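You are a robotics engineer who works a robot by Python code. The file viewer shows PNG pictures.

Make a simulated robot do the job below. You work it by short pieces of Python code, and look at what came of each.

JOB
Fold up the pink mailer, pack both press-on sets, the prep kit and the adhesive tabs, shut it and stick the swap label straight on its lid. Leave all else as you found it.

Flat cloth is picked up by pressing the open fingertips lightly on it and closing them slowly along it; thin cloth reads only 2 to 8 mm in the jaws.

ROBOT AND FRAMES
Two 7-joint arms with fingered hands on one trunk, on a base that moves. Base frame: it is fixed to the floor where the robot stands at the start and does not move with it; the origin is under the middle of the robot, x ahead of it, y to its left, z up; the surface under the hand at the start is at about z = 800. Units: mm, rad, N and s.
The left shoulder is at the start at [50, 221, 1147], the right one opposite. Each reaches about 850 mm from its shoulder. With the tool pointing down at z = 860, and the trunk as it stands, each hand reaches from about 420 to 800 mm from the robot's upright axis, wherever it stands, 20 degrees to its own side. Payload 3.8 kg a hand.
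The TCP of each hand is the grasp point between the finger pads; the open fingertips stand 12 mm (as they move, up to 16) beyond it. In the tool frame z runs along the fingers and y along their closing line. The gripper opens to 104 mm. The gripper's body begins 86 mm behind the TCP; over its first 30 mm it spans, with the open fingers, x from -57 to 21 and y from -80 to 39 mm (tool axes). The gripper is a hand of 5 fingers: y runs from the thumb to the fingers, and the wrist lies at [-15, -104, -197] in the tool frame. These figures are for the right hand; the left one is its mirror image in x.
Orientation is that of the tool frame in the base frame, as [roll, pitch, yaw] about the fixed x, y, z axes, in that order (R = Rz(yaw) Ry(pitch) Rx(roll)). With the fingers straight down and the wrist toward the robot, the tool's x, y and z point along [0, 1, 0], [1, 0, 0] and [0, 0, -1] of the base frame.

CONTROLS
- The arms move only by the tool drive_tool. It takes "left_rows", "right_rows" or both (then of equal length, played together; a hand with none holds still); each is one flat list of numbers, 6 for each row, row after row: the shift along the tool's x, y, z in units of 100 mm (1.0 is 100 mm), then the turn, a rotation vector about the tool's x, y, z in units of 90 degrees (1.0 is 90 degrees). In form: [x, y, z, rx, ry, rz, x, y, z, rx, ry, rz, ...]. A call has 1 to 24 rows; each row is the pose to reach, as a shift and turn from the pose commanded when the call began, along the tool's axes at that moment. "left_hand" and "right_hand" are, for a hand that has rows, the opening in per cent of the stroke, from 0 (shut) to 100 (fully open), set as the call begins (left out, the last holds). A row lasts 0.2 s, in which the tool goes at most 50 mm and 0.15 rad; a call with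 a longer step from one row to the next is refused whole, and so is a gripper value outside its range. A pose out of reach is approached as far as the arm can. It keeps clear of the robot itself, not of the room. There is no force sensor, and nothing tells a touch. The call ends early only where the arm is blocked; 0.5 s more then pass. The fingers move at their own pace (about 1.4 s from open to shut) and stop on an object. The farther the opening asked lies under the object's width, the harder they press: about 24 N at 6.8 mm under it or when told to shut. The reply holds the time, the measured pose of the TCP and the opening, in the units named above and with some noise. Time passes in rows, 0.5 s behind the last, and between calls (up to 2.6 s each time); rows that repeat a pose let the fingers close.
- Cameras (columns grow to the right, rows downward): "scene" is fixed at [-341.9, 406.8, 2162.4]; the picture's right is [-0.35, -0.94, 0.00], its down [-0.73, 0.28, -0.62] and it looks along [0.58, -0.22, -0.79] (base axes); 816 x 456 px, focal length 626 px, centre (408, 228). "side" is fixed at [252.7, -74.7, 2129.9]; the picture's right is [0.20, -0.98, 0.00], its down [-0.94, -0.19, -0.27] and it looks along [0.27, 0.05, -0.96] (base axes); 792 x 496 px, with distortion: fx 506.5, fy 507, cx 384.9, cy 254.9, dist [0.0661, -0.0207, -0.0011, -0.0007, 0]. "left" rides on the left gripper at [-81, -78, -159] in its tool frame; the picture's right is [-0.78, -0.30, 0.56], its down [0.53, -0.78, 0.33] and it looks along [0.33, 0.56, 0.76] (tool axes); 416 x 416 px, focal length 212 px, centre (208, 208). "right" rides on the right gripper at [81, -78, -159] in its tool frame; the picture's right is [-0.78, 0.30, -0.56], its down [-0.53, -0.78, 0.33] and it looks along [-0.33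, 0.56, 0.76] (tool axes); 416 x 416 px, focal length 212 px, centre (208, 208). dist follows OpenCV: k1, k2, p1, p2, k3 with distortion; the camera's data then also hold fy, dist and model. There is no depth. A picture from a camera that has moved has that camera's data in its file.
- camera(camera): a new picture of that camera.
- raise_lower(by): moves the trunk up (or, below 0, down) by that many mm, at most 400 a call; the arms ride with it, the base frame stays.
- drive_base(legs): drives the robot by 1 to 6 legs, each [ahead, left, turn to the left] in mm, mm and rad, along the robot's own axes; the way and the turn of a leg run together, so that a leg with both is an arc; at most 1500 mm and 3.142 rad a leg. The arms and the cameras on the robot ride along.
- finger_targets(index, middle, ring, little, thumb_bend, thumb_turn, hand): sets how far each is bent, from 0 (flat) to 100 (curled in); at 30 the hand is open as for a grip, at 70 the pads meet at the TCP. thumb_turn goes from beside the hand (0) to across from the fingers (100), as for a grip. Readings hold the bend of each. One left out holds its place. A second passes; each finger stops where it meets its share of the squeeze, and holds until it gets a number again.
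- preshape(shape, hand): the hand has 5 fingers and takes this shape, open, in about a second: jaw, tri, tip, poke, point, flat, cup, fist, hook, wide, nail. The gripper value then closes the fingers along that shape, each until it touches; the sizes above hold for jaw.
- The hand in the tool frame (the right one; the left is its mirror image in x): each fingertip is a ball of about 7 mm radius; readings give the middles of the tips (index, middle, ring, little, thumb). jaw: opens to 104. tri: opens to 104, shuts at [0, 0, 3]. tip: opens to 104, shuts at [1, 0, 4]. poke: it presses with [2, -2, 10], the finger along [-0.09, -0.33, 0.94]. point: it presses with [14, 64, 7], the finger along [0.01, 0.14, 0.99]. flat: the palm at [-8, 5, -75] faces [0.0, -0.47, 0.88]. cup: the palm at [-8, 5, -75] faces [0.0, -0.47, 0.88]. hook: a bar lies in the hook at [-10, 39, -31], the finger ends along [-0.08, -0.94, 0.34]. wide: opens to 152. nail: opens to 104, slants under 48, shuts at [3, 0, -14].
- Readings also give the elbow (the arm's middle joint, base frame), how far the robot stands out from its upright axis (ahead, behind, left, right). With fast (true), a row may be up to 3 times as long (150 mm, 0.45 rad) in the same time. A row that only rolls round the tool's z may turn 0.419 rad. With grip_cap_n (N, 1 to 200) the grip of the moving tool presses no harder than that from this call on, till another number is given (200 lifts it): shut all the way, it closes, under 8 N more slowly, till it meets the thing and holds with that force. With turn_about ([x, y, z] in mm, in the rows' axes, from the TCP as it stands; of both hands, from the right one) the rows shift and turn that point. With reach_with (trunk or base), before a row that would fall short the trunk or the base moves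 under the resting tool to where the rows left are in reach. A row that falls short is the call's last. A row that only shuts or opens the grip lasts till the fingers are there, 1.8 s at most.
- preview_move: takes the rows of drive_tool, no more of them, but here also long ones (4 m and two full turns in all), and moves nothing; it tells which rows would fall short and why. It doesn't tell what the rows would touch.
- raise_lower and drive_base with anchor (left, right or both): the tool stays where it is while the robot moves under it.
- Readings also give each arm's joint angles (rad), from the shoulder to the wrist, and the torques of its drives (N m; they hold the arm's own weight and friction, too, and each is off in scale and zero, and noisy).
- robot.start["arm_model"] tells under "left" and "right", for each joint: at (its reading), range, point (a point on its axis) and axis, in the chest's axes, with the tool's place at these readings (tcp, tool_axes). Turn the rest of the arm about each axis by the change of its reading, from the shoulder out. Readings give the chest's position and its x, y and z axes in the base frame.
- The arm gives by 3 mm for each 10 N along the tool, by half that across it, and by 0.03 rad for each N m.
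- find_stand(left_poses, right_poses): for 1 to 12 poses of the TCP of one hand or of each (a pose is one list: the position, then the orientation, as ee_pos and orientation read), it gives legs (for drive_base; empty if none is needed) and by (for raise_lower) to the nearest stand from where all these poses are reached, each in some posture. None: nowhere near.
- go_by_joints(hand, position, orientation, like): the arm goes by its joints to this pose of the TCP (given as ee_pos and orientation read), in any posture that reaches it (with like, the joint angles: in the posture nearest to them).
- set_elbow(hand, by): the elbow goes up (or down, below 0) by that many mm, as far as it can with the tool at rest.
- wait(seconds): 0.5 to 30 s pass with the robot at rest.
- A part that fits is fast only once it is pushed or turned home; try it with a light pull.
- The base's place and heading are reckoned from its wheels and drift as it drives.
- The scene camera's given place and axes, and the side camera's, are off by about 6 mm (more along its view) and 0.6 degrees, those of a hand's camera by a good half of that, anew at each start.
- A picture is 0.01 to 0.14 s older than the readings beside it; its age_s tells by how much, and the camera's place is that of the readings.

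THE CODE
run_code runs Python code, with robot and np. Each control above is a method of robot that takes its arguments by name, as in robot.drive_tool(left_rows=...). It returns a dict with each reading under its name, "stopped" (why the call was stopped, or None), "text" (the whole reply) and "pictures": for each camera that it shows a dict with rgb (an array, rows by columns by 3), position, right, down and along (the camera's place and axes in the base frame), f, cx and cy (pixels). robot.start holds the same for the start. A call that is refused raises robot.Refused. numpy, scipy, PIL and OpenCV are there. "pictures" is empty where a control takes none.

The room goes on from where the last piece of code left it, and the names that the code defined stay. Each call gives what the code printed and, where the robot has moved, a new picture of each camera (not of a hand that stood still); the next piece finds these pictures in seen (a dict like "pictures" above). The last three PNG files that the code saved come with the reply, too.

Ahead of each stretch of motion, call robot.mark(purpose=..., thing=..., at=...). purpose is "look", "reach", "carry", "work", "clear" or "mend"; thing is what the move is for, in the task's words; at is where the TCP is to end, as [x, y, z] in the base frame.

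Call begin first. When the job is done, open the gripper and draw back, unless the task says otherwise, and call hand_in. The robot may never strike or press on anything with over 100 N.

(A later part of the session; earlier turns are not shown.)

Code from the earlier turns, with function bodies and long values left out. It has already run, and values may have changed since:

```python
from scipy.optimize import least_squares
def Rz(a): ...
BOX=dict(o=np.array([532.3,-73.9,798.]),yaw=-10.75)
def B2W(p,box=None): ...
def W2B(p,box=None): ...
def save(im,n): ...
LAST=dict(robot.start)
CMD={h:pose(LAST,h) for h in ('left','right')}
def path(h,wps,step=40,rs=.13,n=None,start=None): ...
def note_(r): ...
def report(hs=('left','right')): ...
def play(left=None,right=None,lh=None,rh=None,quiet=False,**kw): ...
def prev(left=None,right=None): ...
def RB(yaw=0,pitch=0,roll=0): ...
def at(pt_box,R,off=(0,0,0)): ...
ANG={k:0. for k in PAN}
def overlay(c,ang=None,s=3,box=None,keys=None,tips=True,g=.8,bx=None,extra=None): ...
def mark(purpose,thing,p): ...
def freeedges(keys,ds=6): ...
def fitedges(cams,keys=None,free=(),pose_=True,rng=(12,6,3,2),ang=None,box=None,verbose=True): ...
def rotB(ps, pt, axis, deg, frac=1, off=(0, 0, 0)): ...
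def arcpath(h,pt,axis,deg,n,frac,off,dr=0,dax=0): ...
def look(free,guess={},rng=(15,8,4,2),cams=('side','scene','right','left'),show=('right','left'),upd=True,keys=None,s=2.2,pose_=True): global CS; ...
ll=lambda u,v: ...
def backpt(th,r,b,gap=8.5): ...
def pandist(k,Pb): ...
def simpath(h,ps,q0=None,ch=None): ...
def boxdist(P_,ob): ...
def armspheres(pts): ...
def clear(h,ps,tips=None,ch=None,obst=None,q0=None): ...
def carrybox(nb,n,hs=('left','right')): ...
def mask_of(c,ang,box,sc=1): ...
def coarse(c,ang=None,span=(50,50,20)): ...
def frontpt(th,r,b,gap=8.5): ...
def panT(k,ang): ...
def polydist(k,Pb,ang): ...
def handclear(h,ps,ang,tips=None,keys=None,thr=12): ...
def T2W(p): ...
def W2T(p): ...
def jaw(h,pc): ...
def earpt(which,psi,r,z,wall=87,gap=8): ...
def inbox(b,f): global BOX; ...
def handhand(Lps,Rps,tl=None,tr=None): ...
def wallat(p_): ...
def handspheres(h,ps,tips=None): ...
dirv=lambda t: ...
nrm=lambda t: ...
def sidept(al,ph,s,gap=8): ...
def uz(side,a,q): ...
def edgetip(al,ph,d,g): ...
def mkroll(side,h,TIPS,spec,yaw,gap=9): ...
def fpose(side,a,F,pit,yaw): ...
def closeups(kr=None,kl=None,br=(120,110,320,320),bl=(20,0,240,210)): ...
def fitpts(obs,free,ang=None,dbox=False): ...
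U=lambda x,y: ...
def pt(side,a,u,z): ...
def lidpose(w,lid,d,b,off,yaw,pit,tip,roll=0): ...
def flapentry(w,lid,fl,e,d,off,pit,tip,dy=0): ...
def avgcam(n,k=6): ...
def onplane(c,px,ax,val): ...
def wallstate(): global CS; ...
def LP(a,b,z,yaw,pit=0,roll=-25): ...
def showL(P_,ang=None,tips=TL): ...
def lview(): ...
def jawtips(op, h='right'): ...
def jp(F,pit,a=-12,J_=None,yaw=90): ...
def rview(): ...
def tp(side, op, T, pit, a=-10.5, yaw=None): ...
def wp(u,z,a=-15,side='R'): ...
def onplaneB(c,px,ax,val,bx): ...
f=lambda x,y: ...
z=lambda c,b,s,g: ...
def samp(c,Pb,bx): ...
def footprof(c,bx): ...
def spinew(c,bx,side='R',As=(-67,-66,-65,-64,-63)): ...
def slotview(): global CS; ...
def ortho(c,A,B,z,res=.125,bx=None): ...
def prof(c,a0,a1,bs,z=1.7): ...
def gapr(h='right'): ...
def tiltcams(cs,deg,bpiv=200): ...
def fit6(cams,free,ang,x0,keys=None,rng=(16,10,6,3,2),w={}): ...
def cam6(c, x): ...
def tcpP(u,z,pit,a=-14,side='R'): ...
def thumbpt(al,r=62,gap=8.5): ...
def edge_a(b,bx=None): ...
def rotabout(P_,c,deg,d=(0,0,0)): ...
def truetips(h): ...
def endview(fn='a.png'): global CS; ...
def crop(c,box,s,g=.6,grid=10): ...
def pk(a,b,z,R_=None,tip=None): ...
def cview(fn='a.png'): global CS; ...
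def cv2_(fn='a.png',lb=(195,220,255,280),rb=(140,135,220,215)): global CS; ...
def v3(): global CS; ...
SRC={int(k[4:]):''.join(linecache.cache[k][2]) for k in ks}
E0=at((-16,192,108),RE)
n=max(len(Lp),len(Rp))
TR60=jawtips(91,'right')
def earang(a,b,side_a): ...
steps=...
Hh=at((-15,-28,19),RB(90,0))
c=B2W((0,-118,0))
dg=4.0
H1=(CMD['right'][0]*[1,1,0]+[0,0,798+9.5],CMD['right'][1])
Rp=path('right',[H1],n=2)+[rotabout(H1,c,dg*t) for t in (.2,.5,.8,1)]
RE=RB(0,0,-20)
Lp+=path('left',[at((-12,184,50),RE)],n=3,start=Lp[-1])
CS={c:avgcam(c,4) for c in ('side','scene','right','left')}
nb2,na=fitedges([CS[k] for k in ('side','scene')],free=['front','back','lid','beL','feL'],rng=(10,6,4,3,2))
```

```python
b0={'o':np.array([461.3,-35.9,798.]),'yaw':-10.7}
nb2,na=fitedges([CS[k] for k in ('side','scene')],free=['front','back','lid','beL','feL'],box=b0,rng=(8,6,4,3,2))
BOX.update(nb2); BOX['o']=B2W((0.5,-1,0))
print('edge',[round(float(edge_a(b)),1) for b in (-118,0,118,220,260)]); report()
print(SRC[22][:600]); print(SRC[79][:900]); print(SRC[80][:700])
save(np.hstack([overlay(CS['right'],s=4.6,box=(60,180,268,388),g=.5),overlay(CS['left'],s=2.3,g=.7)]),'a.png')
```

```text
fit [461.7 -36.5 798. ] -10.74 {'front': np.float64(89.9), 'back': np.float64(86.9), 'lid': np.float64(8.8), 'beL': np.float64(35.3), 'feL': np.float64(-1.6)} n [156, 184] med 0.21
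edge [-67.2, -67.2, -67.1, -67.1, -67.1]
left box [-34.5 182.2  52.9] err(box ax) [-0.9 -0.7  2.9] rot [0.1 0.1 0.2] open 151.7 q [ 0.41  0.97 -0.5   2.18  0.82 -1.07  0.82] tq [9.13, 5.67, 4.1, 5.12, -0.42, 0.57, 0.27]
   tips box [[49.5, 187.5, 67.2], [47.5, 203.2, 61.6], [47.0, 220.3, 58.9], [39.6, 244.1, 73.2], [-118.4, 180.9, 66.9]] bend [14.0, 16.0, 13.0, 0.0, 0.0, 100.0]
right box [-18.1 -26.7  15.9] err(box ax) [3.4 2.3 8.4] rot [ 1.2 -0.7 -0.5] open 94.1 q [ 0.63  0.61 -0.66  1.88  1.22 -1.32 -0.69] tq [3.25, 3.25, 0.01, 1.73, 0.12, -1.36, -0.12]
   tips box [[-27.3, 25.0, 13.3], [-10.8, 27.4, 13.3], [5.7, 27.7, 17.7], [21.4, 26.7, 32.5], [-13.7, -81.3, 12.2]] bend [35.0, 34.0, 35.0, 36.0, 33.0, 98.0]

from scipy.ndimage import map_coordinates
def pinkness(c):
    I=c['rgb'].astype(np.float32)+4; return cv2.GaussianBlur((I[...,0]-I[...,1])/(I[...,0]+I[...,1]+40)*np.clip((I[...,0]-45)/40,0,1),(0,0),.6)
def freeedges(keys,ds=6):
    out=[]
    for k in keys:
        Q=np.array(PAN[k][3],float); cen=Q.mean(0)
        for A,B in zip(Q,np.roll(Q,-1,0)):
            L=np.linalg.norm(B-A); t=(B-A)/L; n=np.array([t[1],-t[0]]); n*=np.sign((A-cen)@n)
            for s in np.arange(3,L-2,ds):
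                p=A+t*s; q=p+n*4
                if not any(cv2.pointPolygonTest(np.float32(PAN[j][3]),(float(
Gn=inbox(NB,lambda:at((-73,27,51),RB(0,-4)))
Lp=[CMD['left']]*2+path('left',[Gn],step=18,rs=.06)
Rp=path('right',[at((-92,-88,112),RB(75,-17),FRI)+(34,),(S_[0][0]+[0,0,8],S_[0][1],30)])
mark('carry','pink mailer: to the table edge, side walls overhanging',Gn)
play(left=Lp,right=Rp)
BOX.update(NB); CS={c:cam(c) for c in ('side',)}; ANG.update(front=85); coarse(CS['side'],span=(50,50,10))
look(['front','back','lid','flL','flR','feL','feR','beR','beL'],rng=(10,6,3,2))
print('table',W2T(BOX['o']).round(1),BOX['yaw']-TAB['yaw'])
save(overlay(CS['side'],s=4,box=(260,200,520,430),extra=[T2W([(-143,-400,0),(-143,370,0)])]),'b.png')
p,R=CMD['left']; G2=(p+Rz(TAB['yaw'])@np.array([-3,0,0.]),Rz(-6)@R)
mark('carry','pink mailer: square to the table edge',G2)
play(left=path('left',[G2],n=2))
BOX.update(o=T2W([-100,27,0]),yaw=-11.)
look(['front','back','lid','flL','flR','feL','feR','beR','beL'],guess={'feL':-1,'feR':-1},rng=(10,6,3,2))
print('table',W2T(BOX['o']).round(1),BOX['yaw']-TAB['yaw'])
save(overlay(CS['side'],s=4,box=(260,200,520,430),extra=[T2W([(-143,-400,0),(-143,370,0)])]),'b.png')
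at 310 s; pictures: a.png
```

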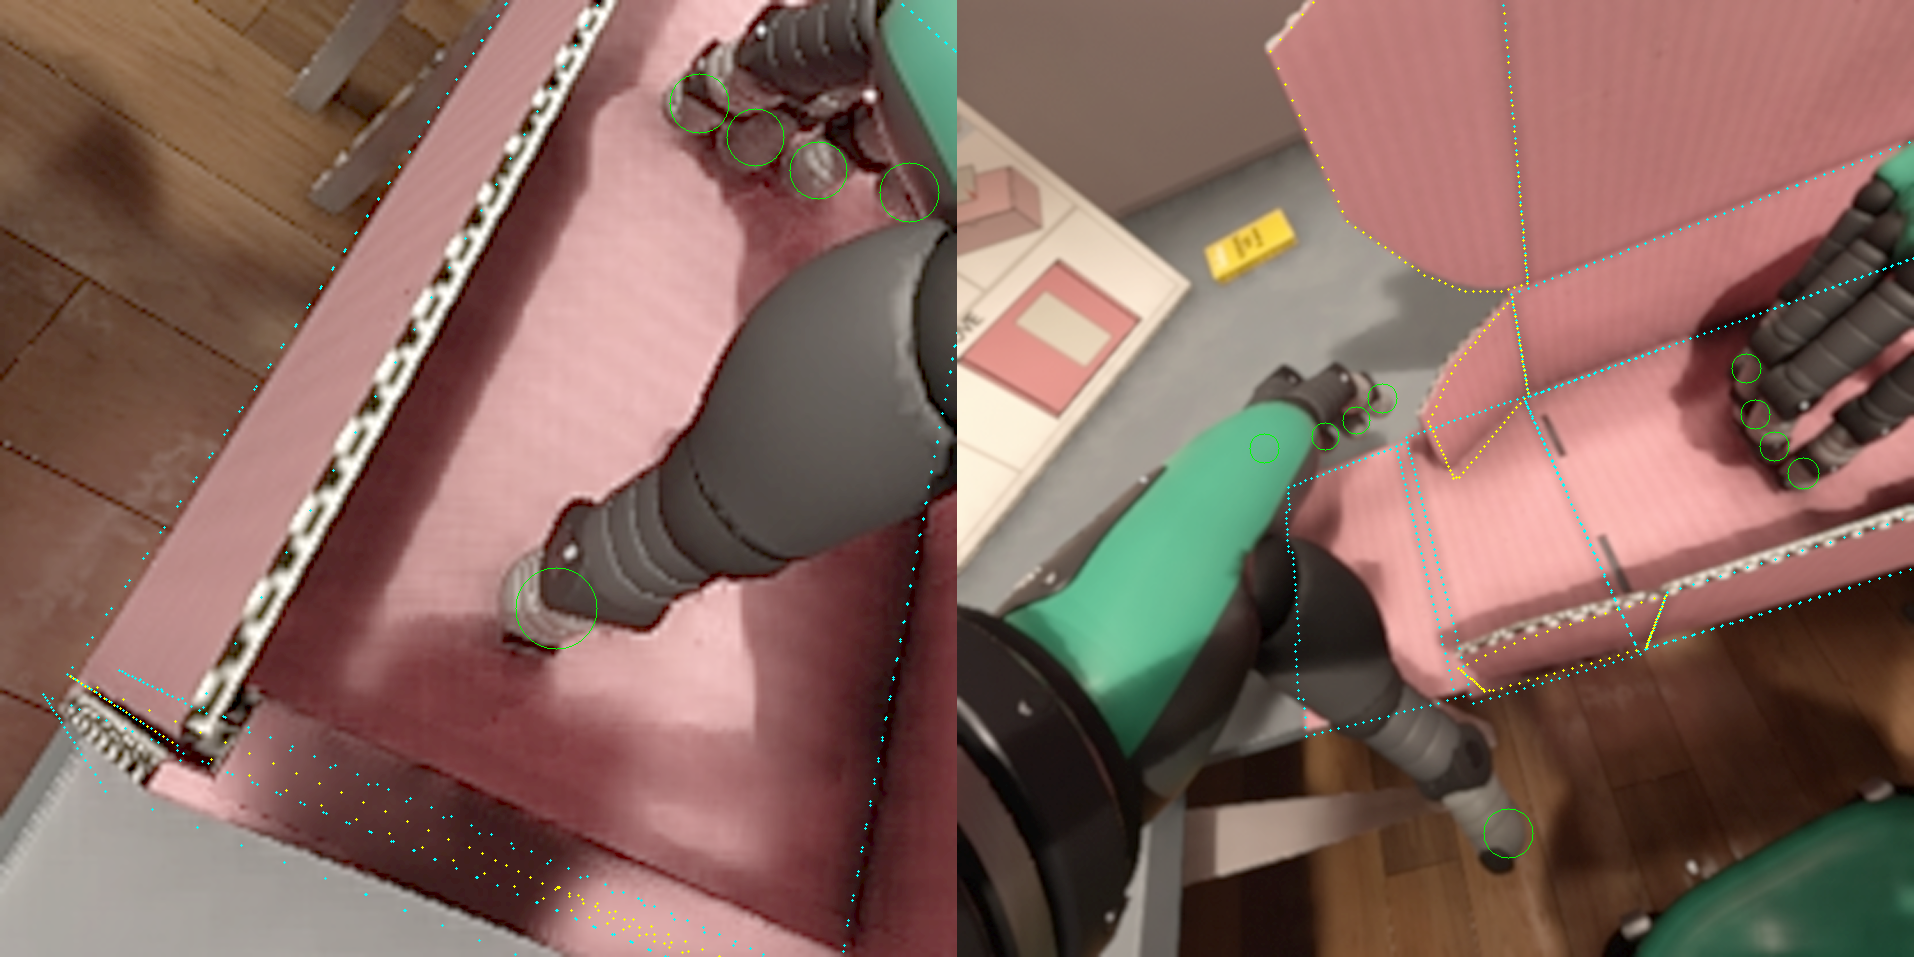

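```python
ANG.update(front=91.5,back=88,lid=8,beL=36,feL=0)
Rq=RB(98,0)
TR60=np.array(LAST['right_fingertips'])
for a_ in (-42,-46,-50,-54): print(a_,handclear('right',at((a_,5,24),Rq),ANG,TR60,thr=12))
Rp=path('right',[(CMD['right'][0]+[0,0,14],CMD['right'][1]),at((-40,4,25),Rq)],step=20)
Rp+=path('right',[at((-60,5,25),Rq)],n=4,start=Rp[-1])
mark('carry','pink mailer (left side wall over the table edge)',Rp[-1])
play(right=Rp)
CS={c:avgcam(c,4) for c in ('side','scene','right','left')}
b0={'o':B2W((-10,0,0)),'yaw':BOX['yaw']+2}
nb2,na=fitedges([CS[k] for k in ('side','scene')],free=['front','back','lid'],box=b0,rng=(14,10,6,4,3,2))
print(W2B(nb2['o']).round(1),'edge',[round(float(edge_a(b,nb2)),1) for b in (-118,0,118,220,260)])
save(np.hstack([overlay(CS['right'],s=2.3,g=.7,bx=nb2),overlay(CS['left'],s=2.3,g=.7,bx=nb2)]),'a.png')
```

```text
-42 {'base': (10.3, 23), 'front': (3.6, 21)}
-46 {'base': (10.3, 23), 'front': (-0.4, 21)}
-50 {'base': (10.3, 23), 'front': (-4.4, 21)}
-54 {'base': (10.3, 23), 'front': (-8.4, 21)}
["right joints allow a turn about the tool's z of: [2.269, -2.793]"]
right box [-59.    6.3  25.8] err(box ax) [1.  1.3 0.8] rot [ 0.1 -0.1 -0.2] open 89.1 q [ 0.66  0.56 -0.74  1.96  1.16 -1.37 -0.61] tq [9.63, 0.65, 6.52, 4.78, 0.6, 0.47, -0.08]
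   tips box [[-71.1, 58.0, 22.1], [-56.0, 60.7, 22.0], [-39.6, 62.4, 26.3], [-24.9, 63.6, 41.7], [-52.7, -46.9, 23.0]] bend [35.0, 35.0, 35.0, 36.0, 36.0, 98.0]
fit [450.3 -41.2 798. ] -11.29 {'front': np.float64(91.3), 'back': np.float64(73.1), 'lid': np.float64(32.8)} n [82, 51] med 0.29
[-10.9  -5.7   0. ] edge [-55.2, -56.3, -57.4, -58.4, -58.8]
at 311 s; pictures: scene, right, side, a.png
```

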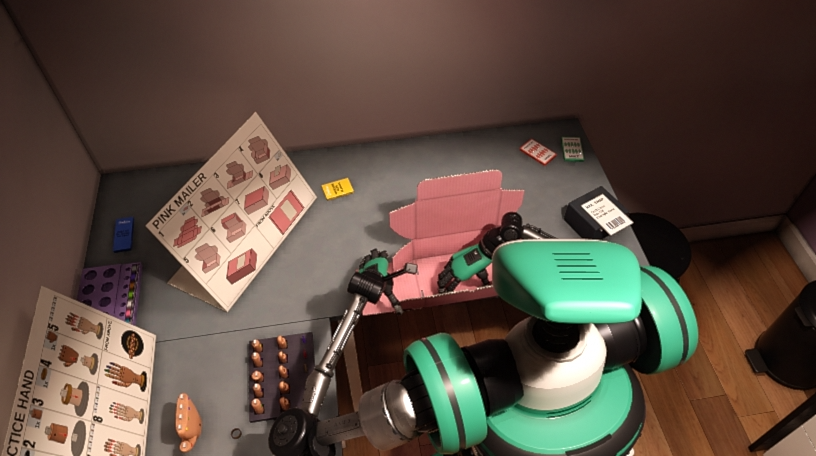

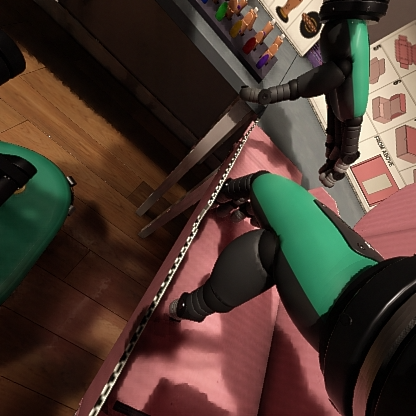

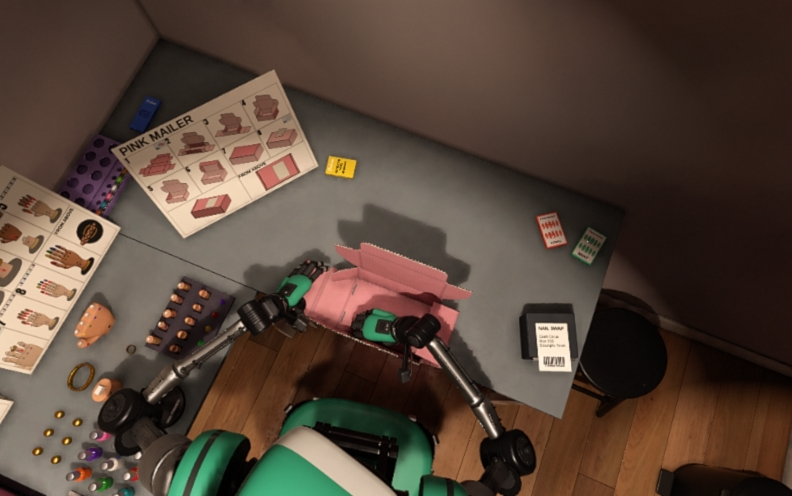

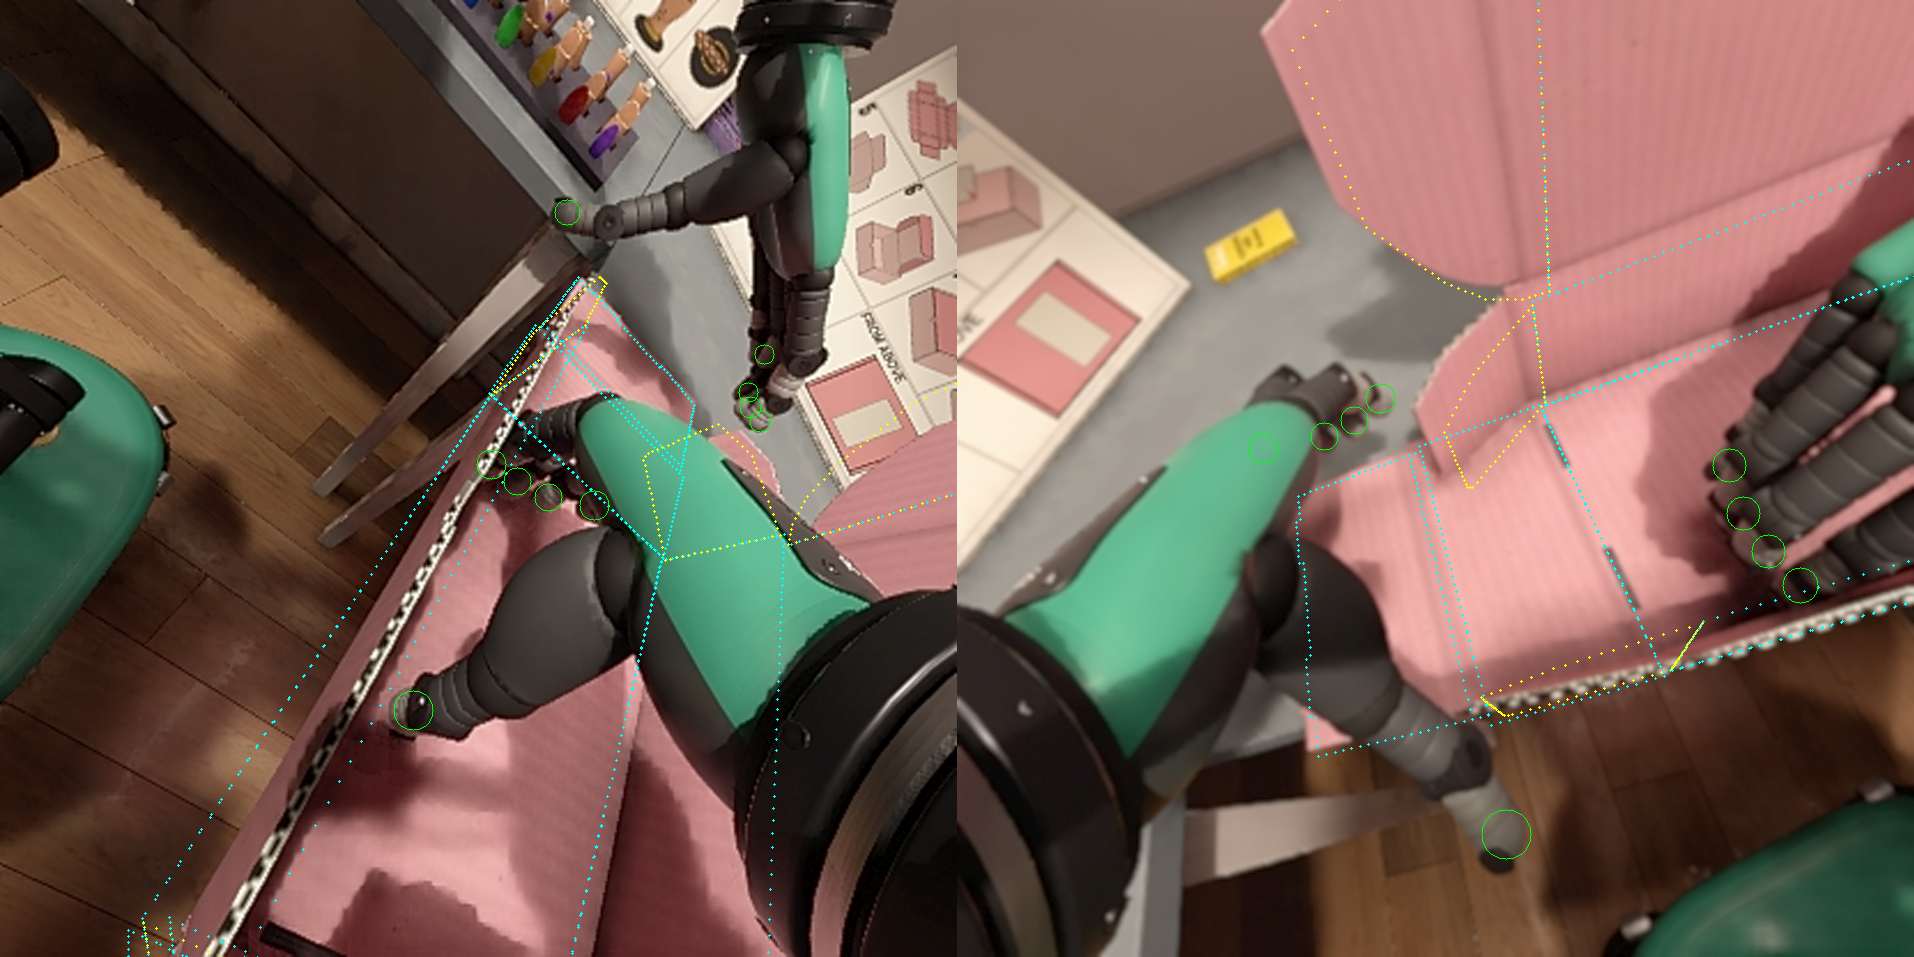

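```python
CS={c:avgcam(c,5) for c in ('side','scene','right','left')}
A1={**ANG,'front':80,'back':72,'lid':8,'outR':55,'spR':52,'inR':58,'feR':80,'beR':78}
b0={'o':B2W((-3,0,0)),'yaw':BOX['yaw']+1}
nb2,na=fitedges([CS[k] for k in ('side','scene')],free=['front','back','lid','outR','inR','beL','feL'],box=b0,ang=A1,rng=(14,10,6,4,3,2))
print(W2B(nb2['o']).round(1),'edge',[round(float(edge_a(b,nb2)),1) for b in (-118,0,118,220,260)])
save(overlay(CS['side'],na,s=7,box=(280,230,490,385),g=.8,bx=nb2),'a.png')
save(crop(CS['side'],(400,270,490,380),10,g=.7,grid=20),'b.png')
save(overlay(CS['scene'],na,s=8,box=(345,160,545,320),g=.8,tips=False,bx=nb2),'c.png')
```

```text
fit [462.8 -37.1 798. ] -9.86 {'front': np.float64(74.4), 'back': np.float64(84.3), 'lid': np.float64(2.9), 'outR': np.float64(49.5), 'inR': np.float64(64.2), 'beL': np.float64(32.0), 'feL': np.float64(9.3)} n [166, 164] med 0.26
[0.7 0.6 0. ] edge [-69.7, -67.9, -66.0, -64.5, -63.9]
at 311 s; pictures: a.png, b.png, c.png
```

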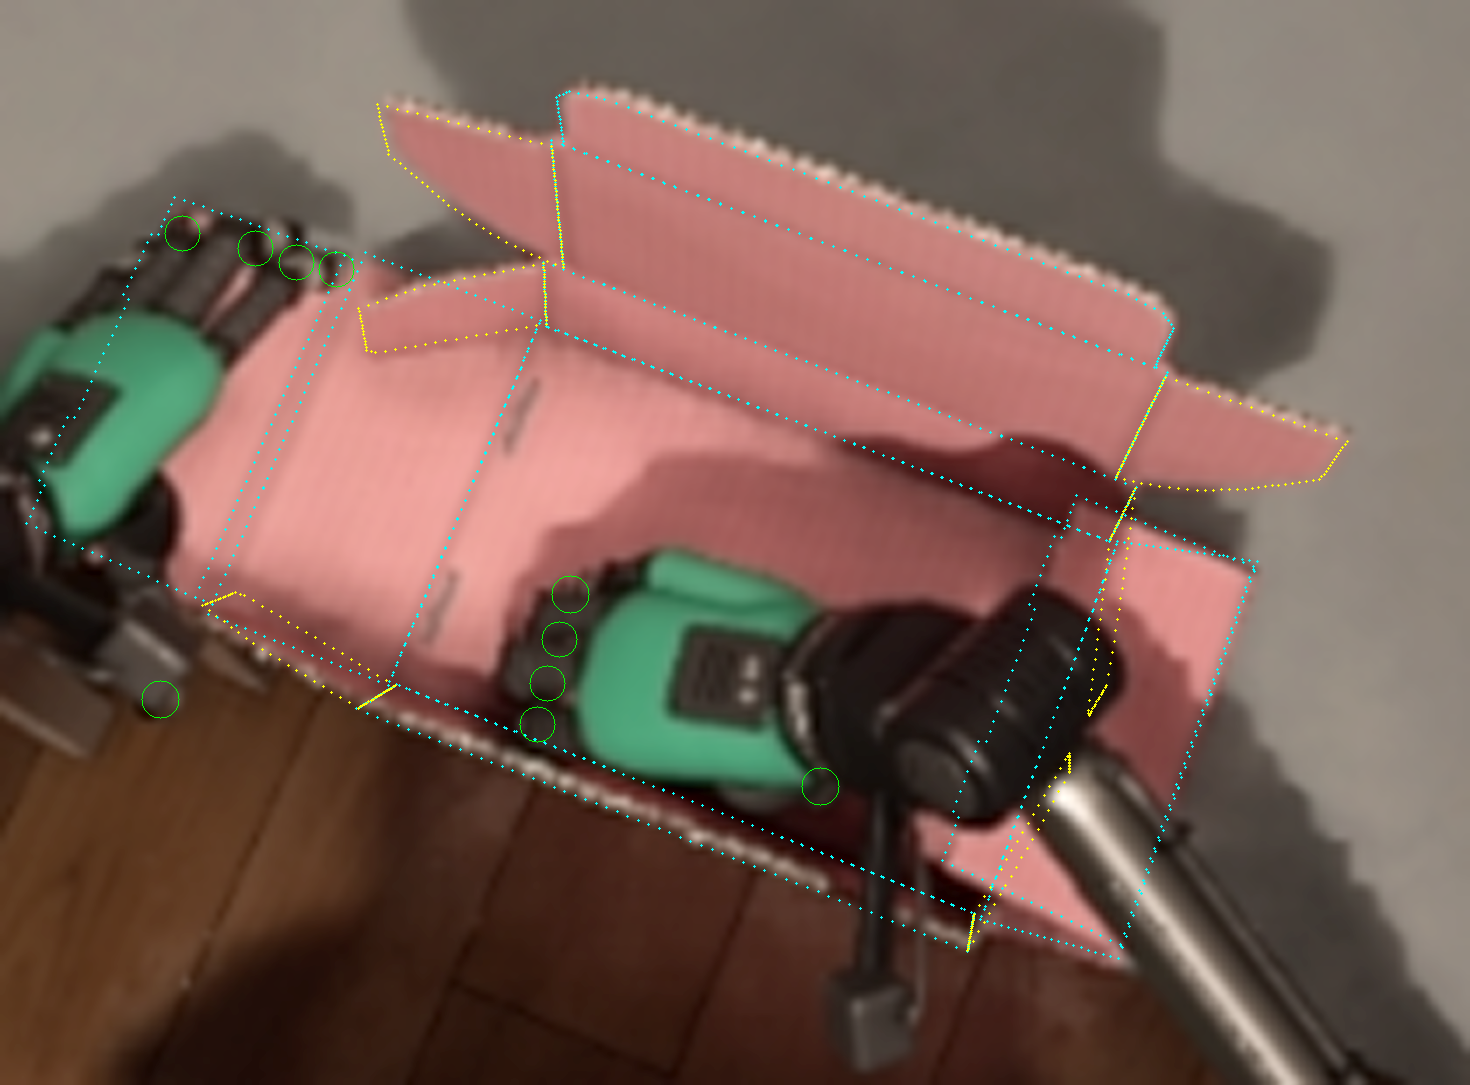

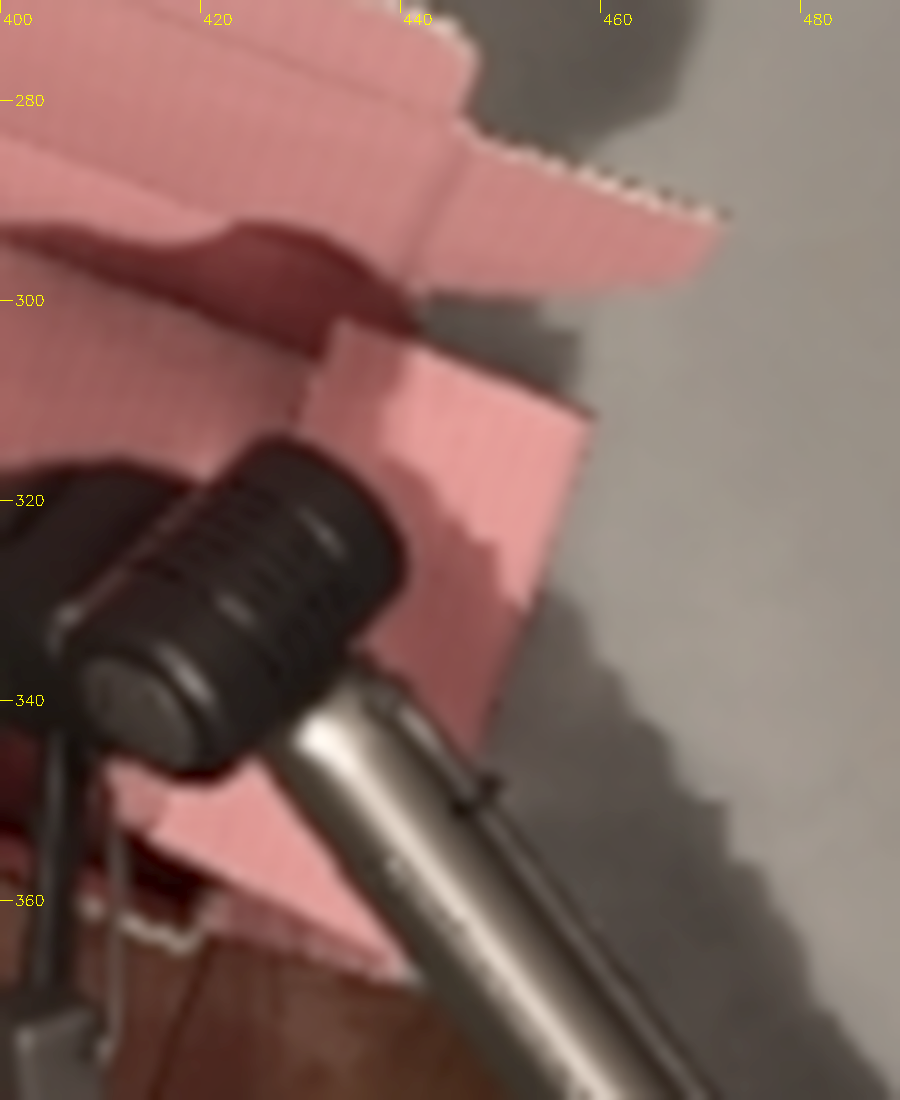

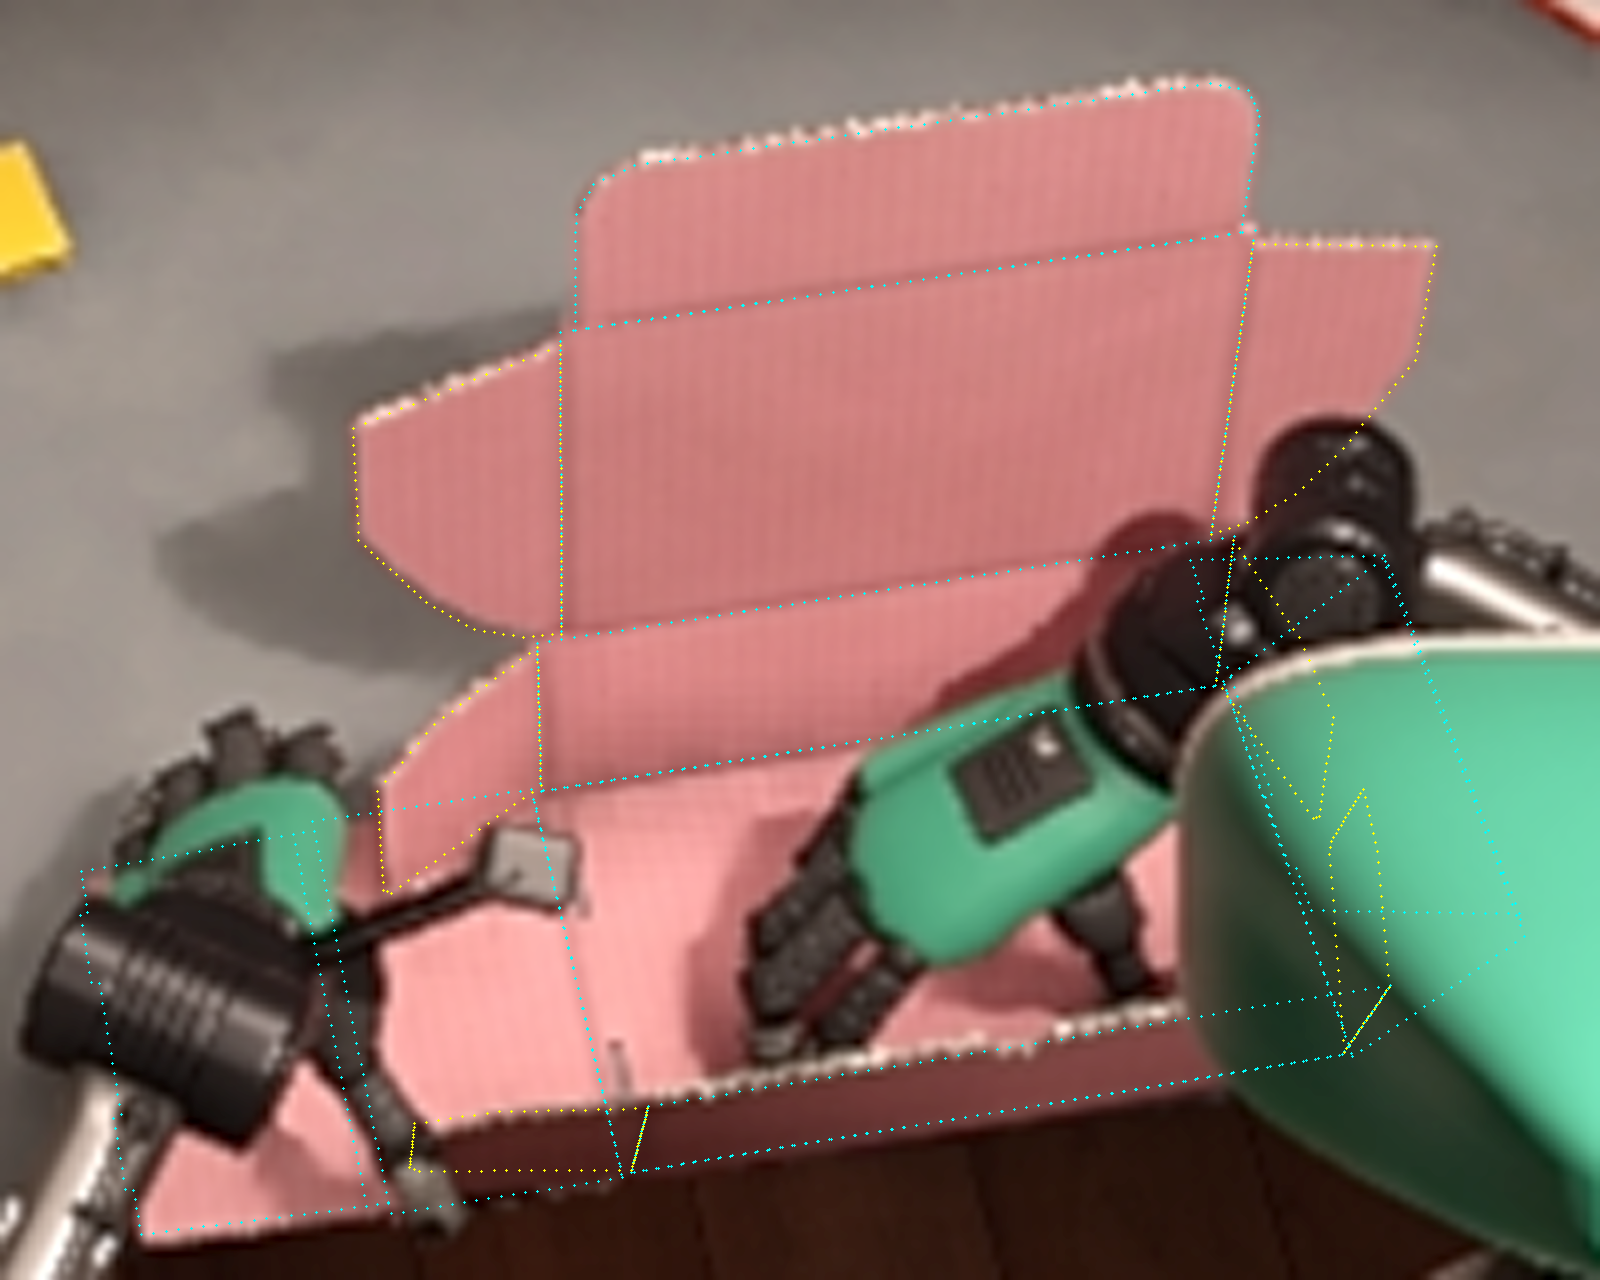

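```python
BOX.update(nb2); BOX['o']=B2W((0.5,-1,0)); ANG.update(na); ANG['front']=77
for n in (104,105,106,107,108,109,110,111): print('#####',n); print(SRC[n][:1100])
```

```text
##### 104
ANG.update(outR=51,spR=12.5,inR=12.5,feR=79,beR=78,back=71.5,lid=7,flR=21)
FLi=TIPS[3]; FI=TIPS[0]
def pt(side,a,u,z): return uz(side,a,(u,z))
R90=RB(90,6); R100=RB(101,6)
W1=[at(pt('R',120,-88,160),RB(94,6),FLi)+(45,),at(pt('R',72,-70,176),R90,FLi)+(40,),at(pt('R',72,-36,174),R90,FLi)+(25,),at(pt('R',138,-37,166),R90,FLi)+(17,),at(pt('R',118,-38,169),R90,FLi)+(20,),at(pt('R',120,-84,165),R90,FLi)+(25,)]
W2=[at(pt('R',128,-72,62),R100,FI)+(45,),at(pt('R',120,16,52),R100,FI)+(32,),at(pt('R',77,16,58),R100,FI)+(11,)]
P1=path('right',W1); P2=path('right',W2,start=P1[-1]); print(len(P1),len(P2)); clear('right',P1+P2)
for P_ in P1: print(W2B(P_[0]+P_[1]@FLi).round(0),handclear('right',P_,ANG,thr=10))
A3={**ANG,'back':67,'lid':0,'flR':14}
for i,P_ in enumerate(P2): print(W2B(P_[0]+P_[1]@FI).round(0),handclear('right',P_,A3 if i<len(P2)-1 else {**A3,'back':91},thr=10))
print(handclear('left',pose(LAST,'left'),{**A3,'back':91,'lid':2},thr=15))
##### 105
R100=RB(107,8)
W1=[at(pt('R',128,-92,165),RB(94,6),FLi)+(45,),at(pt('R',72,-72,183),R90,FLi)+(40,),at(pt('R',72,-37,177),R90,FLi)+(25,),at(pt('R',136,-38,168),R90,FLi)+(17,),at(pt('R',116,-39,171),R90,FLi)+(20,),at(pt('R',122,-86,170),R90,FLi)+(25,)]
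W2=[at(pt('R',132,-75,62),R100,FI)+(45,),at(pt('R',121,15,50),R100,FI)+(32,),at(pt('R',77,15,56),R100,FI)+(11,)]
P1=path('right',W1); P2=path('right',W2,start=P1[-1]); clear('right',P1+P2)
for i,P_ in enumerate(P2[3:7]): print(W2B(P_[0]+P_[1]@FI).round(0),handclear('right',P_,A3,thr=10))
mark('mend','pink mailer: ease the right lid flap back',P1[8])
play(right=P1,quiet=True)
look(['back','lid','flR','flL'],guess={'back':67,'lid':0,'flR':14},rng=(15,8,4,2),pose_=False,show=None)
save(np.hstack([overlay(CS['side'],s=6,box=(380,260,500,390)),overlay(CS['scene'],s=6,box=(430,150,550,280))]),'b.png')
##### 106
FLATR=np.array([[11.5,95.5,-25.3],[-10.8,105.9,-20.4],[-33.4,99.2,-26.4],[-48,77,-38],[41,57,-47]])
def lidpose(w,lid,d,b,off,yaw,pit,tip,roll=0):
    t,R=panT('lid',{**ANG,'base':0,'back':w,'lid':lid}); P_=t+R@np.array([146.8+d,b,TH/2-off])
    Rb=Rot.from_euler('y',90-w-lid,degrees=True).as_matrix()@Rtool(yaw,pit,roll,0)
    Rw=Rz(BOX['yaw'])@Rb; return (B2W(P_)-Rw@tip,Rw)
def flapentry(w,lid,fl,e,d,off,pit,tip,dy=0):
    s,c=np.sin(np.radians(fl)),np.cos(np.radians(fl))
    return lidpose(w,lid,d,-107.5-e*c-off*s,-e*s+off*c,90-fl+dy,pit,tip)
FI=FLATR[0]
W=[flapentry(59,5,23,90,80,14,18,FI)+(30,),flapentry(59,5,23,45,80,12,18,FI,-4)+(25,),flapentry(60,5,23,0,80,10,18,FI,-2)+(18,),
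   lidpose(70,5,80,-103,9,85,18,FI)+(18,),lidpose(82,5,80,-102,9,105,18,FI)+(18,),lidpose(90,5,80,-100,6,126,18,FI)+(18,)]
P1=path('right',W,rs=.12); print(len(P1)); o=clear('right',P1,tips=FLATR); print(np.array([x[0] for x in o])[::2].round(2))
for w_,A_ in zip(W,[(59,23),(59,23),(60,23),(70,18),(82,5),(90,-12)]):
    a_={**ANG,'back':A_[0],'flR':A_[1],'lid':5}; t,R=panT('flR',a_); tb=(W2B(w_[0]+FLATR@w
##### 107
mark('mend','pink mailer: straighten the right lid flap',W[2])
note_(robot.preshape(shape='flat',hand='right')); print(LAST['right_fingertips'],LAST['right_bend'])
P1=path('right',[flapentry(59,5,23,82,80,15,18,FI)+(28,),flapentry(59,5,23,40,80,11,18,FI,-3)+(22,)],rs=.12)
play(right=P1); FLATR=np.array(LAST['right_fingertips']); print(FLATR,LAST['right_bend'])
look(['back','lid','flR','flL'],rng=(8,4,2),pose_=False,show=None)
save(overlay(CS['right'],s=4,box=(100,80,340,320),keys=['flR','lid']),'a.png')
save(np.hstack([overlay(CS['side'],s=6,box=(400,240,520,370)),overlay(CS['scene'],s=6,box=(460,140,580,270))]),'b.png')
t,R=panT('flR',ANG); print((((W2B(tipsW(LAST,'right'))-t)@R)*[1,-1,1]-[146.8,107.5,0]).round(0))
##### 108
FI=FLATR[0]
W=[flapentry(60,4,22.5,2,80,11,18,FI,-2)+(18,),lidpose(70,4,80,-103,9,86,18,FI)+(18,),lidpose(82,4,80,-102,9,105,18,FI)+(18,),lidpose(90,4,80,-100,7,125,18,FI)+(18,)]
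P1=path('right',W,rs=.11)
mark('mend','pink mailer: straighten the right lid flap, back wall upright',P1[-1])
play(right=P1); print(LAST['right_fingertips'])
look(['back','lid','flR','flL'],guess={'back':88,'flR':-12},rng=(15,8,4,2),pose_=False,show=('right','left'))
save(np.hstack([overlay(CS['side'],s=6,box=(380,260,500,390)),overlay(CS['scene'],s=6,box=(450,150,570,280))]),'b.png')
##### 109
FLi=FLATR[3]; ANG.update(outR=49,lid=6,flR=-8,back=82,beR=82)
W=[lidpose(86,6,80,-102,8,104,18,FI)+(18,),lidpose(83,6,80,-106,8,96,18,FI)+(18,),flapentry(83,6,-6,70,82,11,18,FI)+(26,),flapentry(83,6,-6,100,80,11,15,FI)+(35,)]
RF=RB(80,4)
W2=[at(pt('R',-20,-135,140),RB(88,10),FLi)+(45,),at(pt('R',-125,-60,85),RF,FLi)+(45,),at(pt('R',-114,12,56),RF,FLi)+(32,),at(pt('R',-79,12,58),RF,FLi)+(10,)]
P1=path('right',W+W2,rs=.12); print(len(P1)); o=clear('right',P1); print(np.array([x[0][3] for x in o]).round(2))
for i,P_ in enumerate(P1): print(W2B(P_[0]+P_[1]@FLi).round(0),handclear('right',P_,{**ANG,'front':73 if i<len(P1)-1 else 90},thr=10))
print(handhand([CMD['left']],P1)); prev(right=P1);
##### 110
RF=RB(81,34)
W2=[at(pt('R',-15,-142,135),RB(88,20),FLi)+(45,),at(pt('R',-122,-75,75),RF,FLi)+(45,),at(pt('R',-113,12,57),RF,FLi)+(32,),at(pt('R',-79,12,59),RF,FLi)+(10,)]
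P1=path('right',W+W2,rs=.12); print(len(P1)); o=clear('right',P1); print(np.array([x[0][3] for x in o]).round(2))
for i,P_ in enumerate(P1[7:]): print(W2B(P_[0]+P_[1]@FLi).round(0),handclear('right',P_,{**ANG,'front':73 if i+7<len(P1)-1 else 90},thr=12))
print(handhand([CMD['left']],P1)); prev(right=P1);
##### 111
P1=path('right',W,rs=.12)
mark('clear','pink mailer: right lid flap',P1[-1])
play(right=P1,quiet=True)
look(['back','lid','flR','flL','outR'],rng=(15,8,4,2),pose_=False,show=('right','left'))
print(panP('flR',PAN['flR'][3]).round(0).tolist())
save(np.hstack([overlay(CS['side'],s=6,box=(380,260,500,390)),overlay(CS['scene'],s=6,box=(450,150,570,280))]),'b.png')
at 311 s; pictures: none, as the robot has not moved
```

```python
ANG.update(outR=49.5,spR=50,inR=66,back=84.3,lid=3,front=77,beL=33,feL=2,feR=80,beR=78)
def fitLH(I,T,op,roll=-22):
    T_=jawtips(op,'left'); best=None
    def rs(x):
        R_=RB(x[3],x[4],roll); P_=B2W(x[:3]); tb=W2B(P_+T_@R_.T); return np.r_[tb[0]-I,tb[4]-T]
    s=least_squares(rs,[-10,130,55,10,0]); return (B2W(s.x[:3]),RB(s.x[3],s.x[4],roll)),s.x.round(1),s.fun.round(1)
Ie=earpt('beL',46,33,55,90); print(Ie)
LH,x,f=fitLH(Ie,np.array([-82.3,104,57]),129); print(x,f)
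AU={**ANG,'front':90,'back':91,'beL':46,'lid':4}
print(handclear('left',LH,AU,jawtips(129,'left'),thr=14))
TW=np.array(LAST['left_fingertips'])
L1=at((62,176,60),RB(8,0,-22),TW[0]); L2=at((72,147,60),RB(x[3],x[4],-22),TW[0])
Lp=path('left',[L1,L2],step=16)
for P_ in Lp: print(W2B(P_[0]+TW[[0,4]]@P_[1].T).round(0).tolist(),handclear('left',P_,ANG,TW,thr=8))
JR=jawtips(64,'right')
def h2(al,t1): return np.array([0,.85])+73.5*dirv(al)+6.8*dirv(al+t1)
def condpose(side,al,t1,over,slope,pit,a=-8,s=3,tip=None):
    d=np.array([np.cos(np.radians(slope)),np.sin(np.radians(slope))]); n=np.array([-d[1],d[0]])
    q=h2(al,t1)+s*d+8.3*n-over*dirv(al)
    return at(uz(side,a,q),RB(90 if side=='R' else -90,pit),JR[1] if tip is None else tip)
C0=condpose('R',49.5,50,-14,14,30)
Rp=path('right',[at((-35,0,40),RB(96,0)),at((-25,-10,115),RB(93,8)),at((-22,-120,135),RB(90,22)),C0],step=42)
TR60=np.array(LAST['right_fingertips'])
for P_ in Rp: print(W2B(P_[0]).round(0),handclear('right',P_,ANG,JR,thr=10))
clear('right',Rp,tips=JR); prev(left=Lp,right=Rp); print(handhand(Lp,Rp[:3]))
```

```text
[ 56.01905355 144.17844463  55.        ]
[-13.  124.8  49.7  19.1  -1.4] [ 0.5  0.2 -0.  -0.5 -0.2  0. ]
{'front': (-7.1, 39), 'feL': (-3.3, 39), 'beL': (-5.5, 19)}
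[[58.0, 180.0, 62.0], [-109.0, 168.0, 61.0]] {'feL': (7.8, 39), 'beL': (7.4, 19)}
[[63.0, 173.0, 60.0], [-103.0, 152.0, 59.0]] {'feL': (-0.4, 39), 'beL': (2.7, 19)}
[[66.0, 164.0, 60.0], [-99.0, 134.0, 61.0]] {'feL': (-0.0, 39), 'beL': (-1.8, 19)}
[[69.0, 156.0, 60.0], [-94.0, 117.0, 62.0]] {'front': (-3.3, 38), 'feL': (-3.3, 38), 'beL': (-6.4, 19)}
[[72.0, 147.0, 60.0], [-89.0, 99.0, 63.0]] {'front': (-8.6, 38), 'feL': (7.5, 38), 'beL': (-8.0, 19)}
[-34.  -1.  50.] {}
[-28.  -7.  91.] {}
[-25. -27. 118.] {}
[-23. -68. 125.] {}
[ -22. -108.  133.] {}
[ -21. -144.  118.] {}
[ -20. -178.   94.] {}
[ -19. -212.   70.] {}
right n 8 ikerr 0.0 q [ 0.05  0.83  0.13  1.81  1.98 -1.4  -1.31] elbow [  63. -439.  951.] min elbow z 942 {('table', 'hand'): (35, 0, 38)}
every row is in reach
52
at 311 s; pictures: scene, side
```

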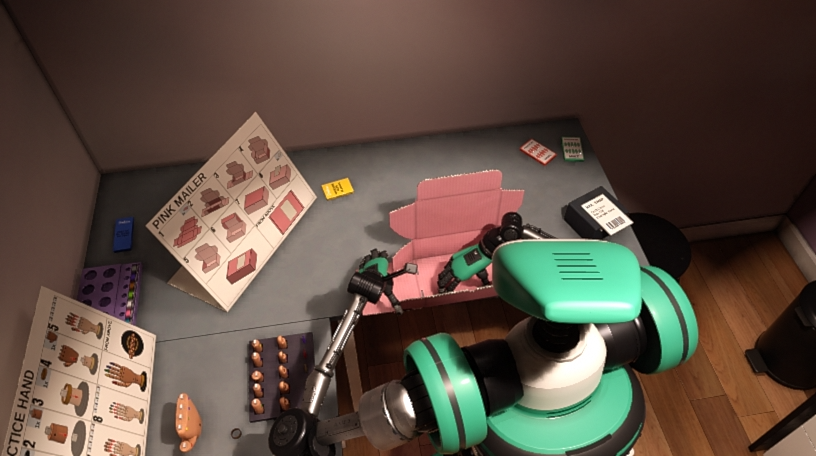

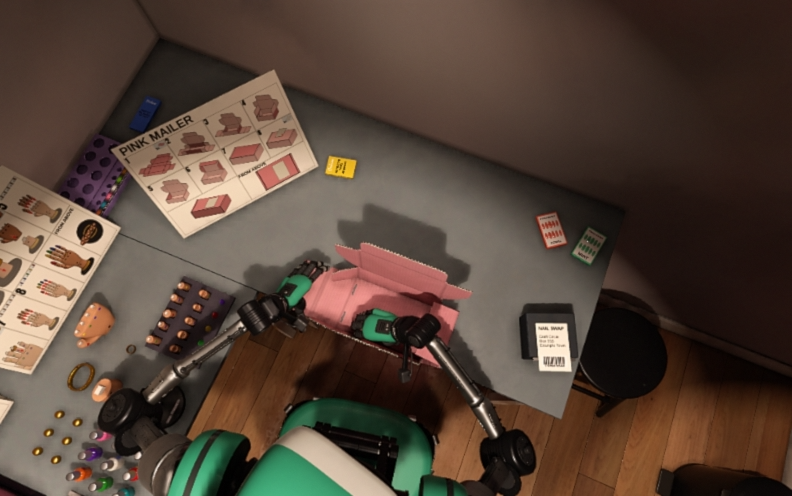

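```python
L1=at((62,176,64),RB(8,0,-22),TW[0]); L2=at((70,152,66),RB(19,-1,-22),TW[0])
Lp=[CMD['left']]*2+path('left',[L1,L2],step=14)
mark('mend','right side wall of the mailer (left hand: front and back walls upright)',C0)
play(left=Lp,right=Rp,rh=42,quiet=True)
LH,x,f=fitLH(earpt('beL',43,36,63,90)+[2,0,0],np.array([-84,104,65]),133); print(x,f)
play(left=path('left',[LH],n=2),lh=87.5); JR=np.array(LAST['right_fingertips']); print(JR); report(['right'])
CS={c:avgcam(c,4) for c in ('side','scene','right','left')}
nb2,na=fitedges([CS[k] for k in ('side','scene')],free=['front','back','lid','outR','inR','beL','feL'],ang={**ANG,'front':88,'back':90,'beL':44},rng=(10,6,4,3,2))
save(np.hstack([overlay(CS['right'],na,s=2.3,g=.7,bx=nb2),overlay(CS['left'],na,s=2.3,g=.7,bx=nb2)]),'a.png')
save(overlay(CS['side'],na,s=7,box=(280,230,490,385),g=.8,bx=nb2),'b.png')
```

```text
["left joints allow a turn about the tool's z of: [4.014, -0.873]", "right joints allow a turn about the tool's z of: [3.665, -2.094]"]
[-13.  125.8  56.2  19.8  -1.4] [ 0.5  0.2 -0.  -0.5 -0.2  0. ]
["left joints allow a turn about the tool's z of: [4.014, -0.873]"]
left box [-14.1 125.7  55.2] err(box ax) [-1.1 -0.1 -1. ] rot [ 0.2 -0.3 -0.2] open 144.6 q [ 0.49  0.7  -0.64  2.21  0.43 -1.34  1.2 ] tq [9.11, 4.15, 3.28, 5.6, -0.56, 0.33, 0.22]
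   tips box [[55.0, 146.4, 62.7], [52.5, 162.9, 57.7], [45.8, 177.2, 52.5], [35.8, 197.8, 65.5], [-89.9, 104.8, 67.5]] bend [23.0, 21.0, 20.0, 12.0, 0.0, 100.0]
[[  5.7  39.1   3.6]
 [-11.4  38.8   4. ]
 [-26.6  40.4  -0.4]
 [-43.   40.9 -11.6]
 [  0.1 -40.6   2. ]]
right box [ -19.6 -212.7   70.8] err(box ax) [-0.6 -1.   0.5] rot [-0.1 -0.1 -0.1] open 63.7 q [ 0.06  0.79  0.15  1.81  1.94 -1.43 -1.29] tq [6.3, 8.75, 6.71, 4.38, 1.14, 0.25, -0.09]
   tips box [[-25.3, -177.0, 87.2], [-8.2, -177.1, 86.7], [7.0, -177.9, 91.4], [23.4, -183.1, 101.4], [-19.7, -246.9, 48.8]] bend [46.0, 46.0, 45.0, 46.0, 46.0, 99.0]
fit [465.8 -45.4 798. ] -8.8 {'front': np.float64(87.1), 'back': np.float64(89.1), 'lid': np.float64(5.9), 'outR': np.float64(49.3), 'inR': np.float64(65.6), 'beL': np.float64(42.3), 'feL': np.float64(7.2)} n [53, 58] med 0.25
at 315 s; pictures: scene, right, left, side, a.png, b.png
```

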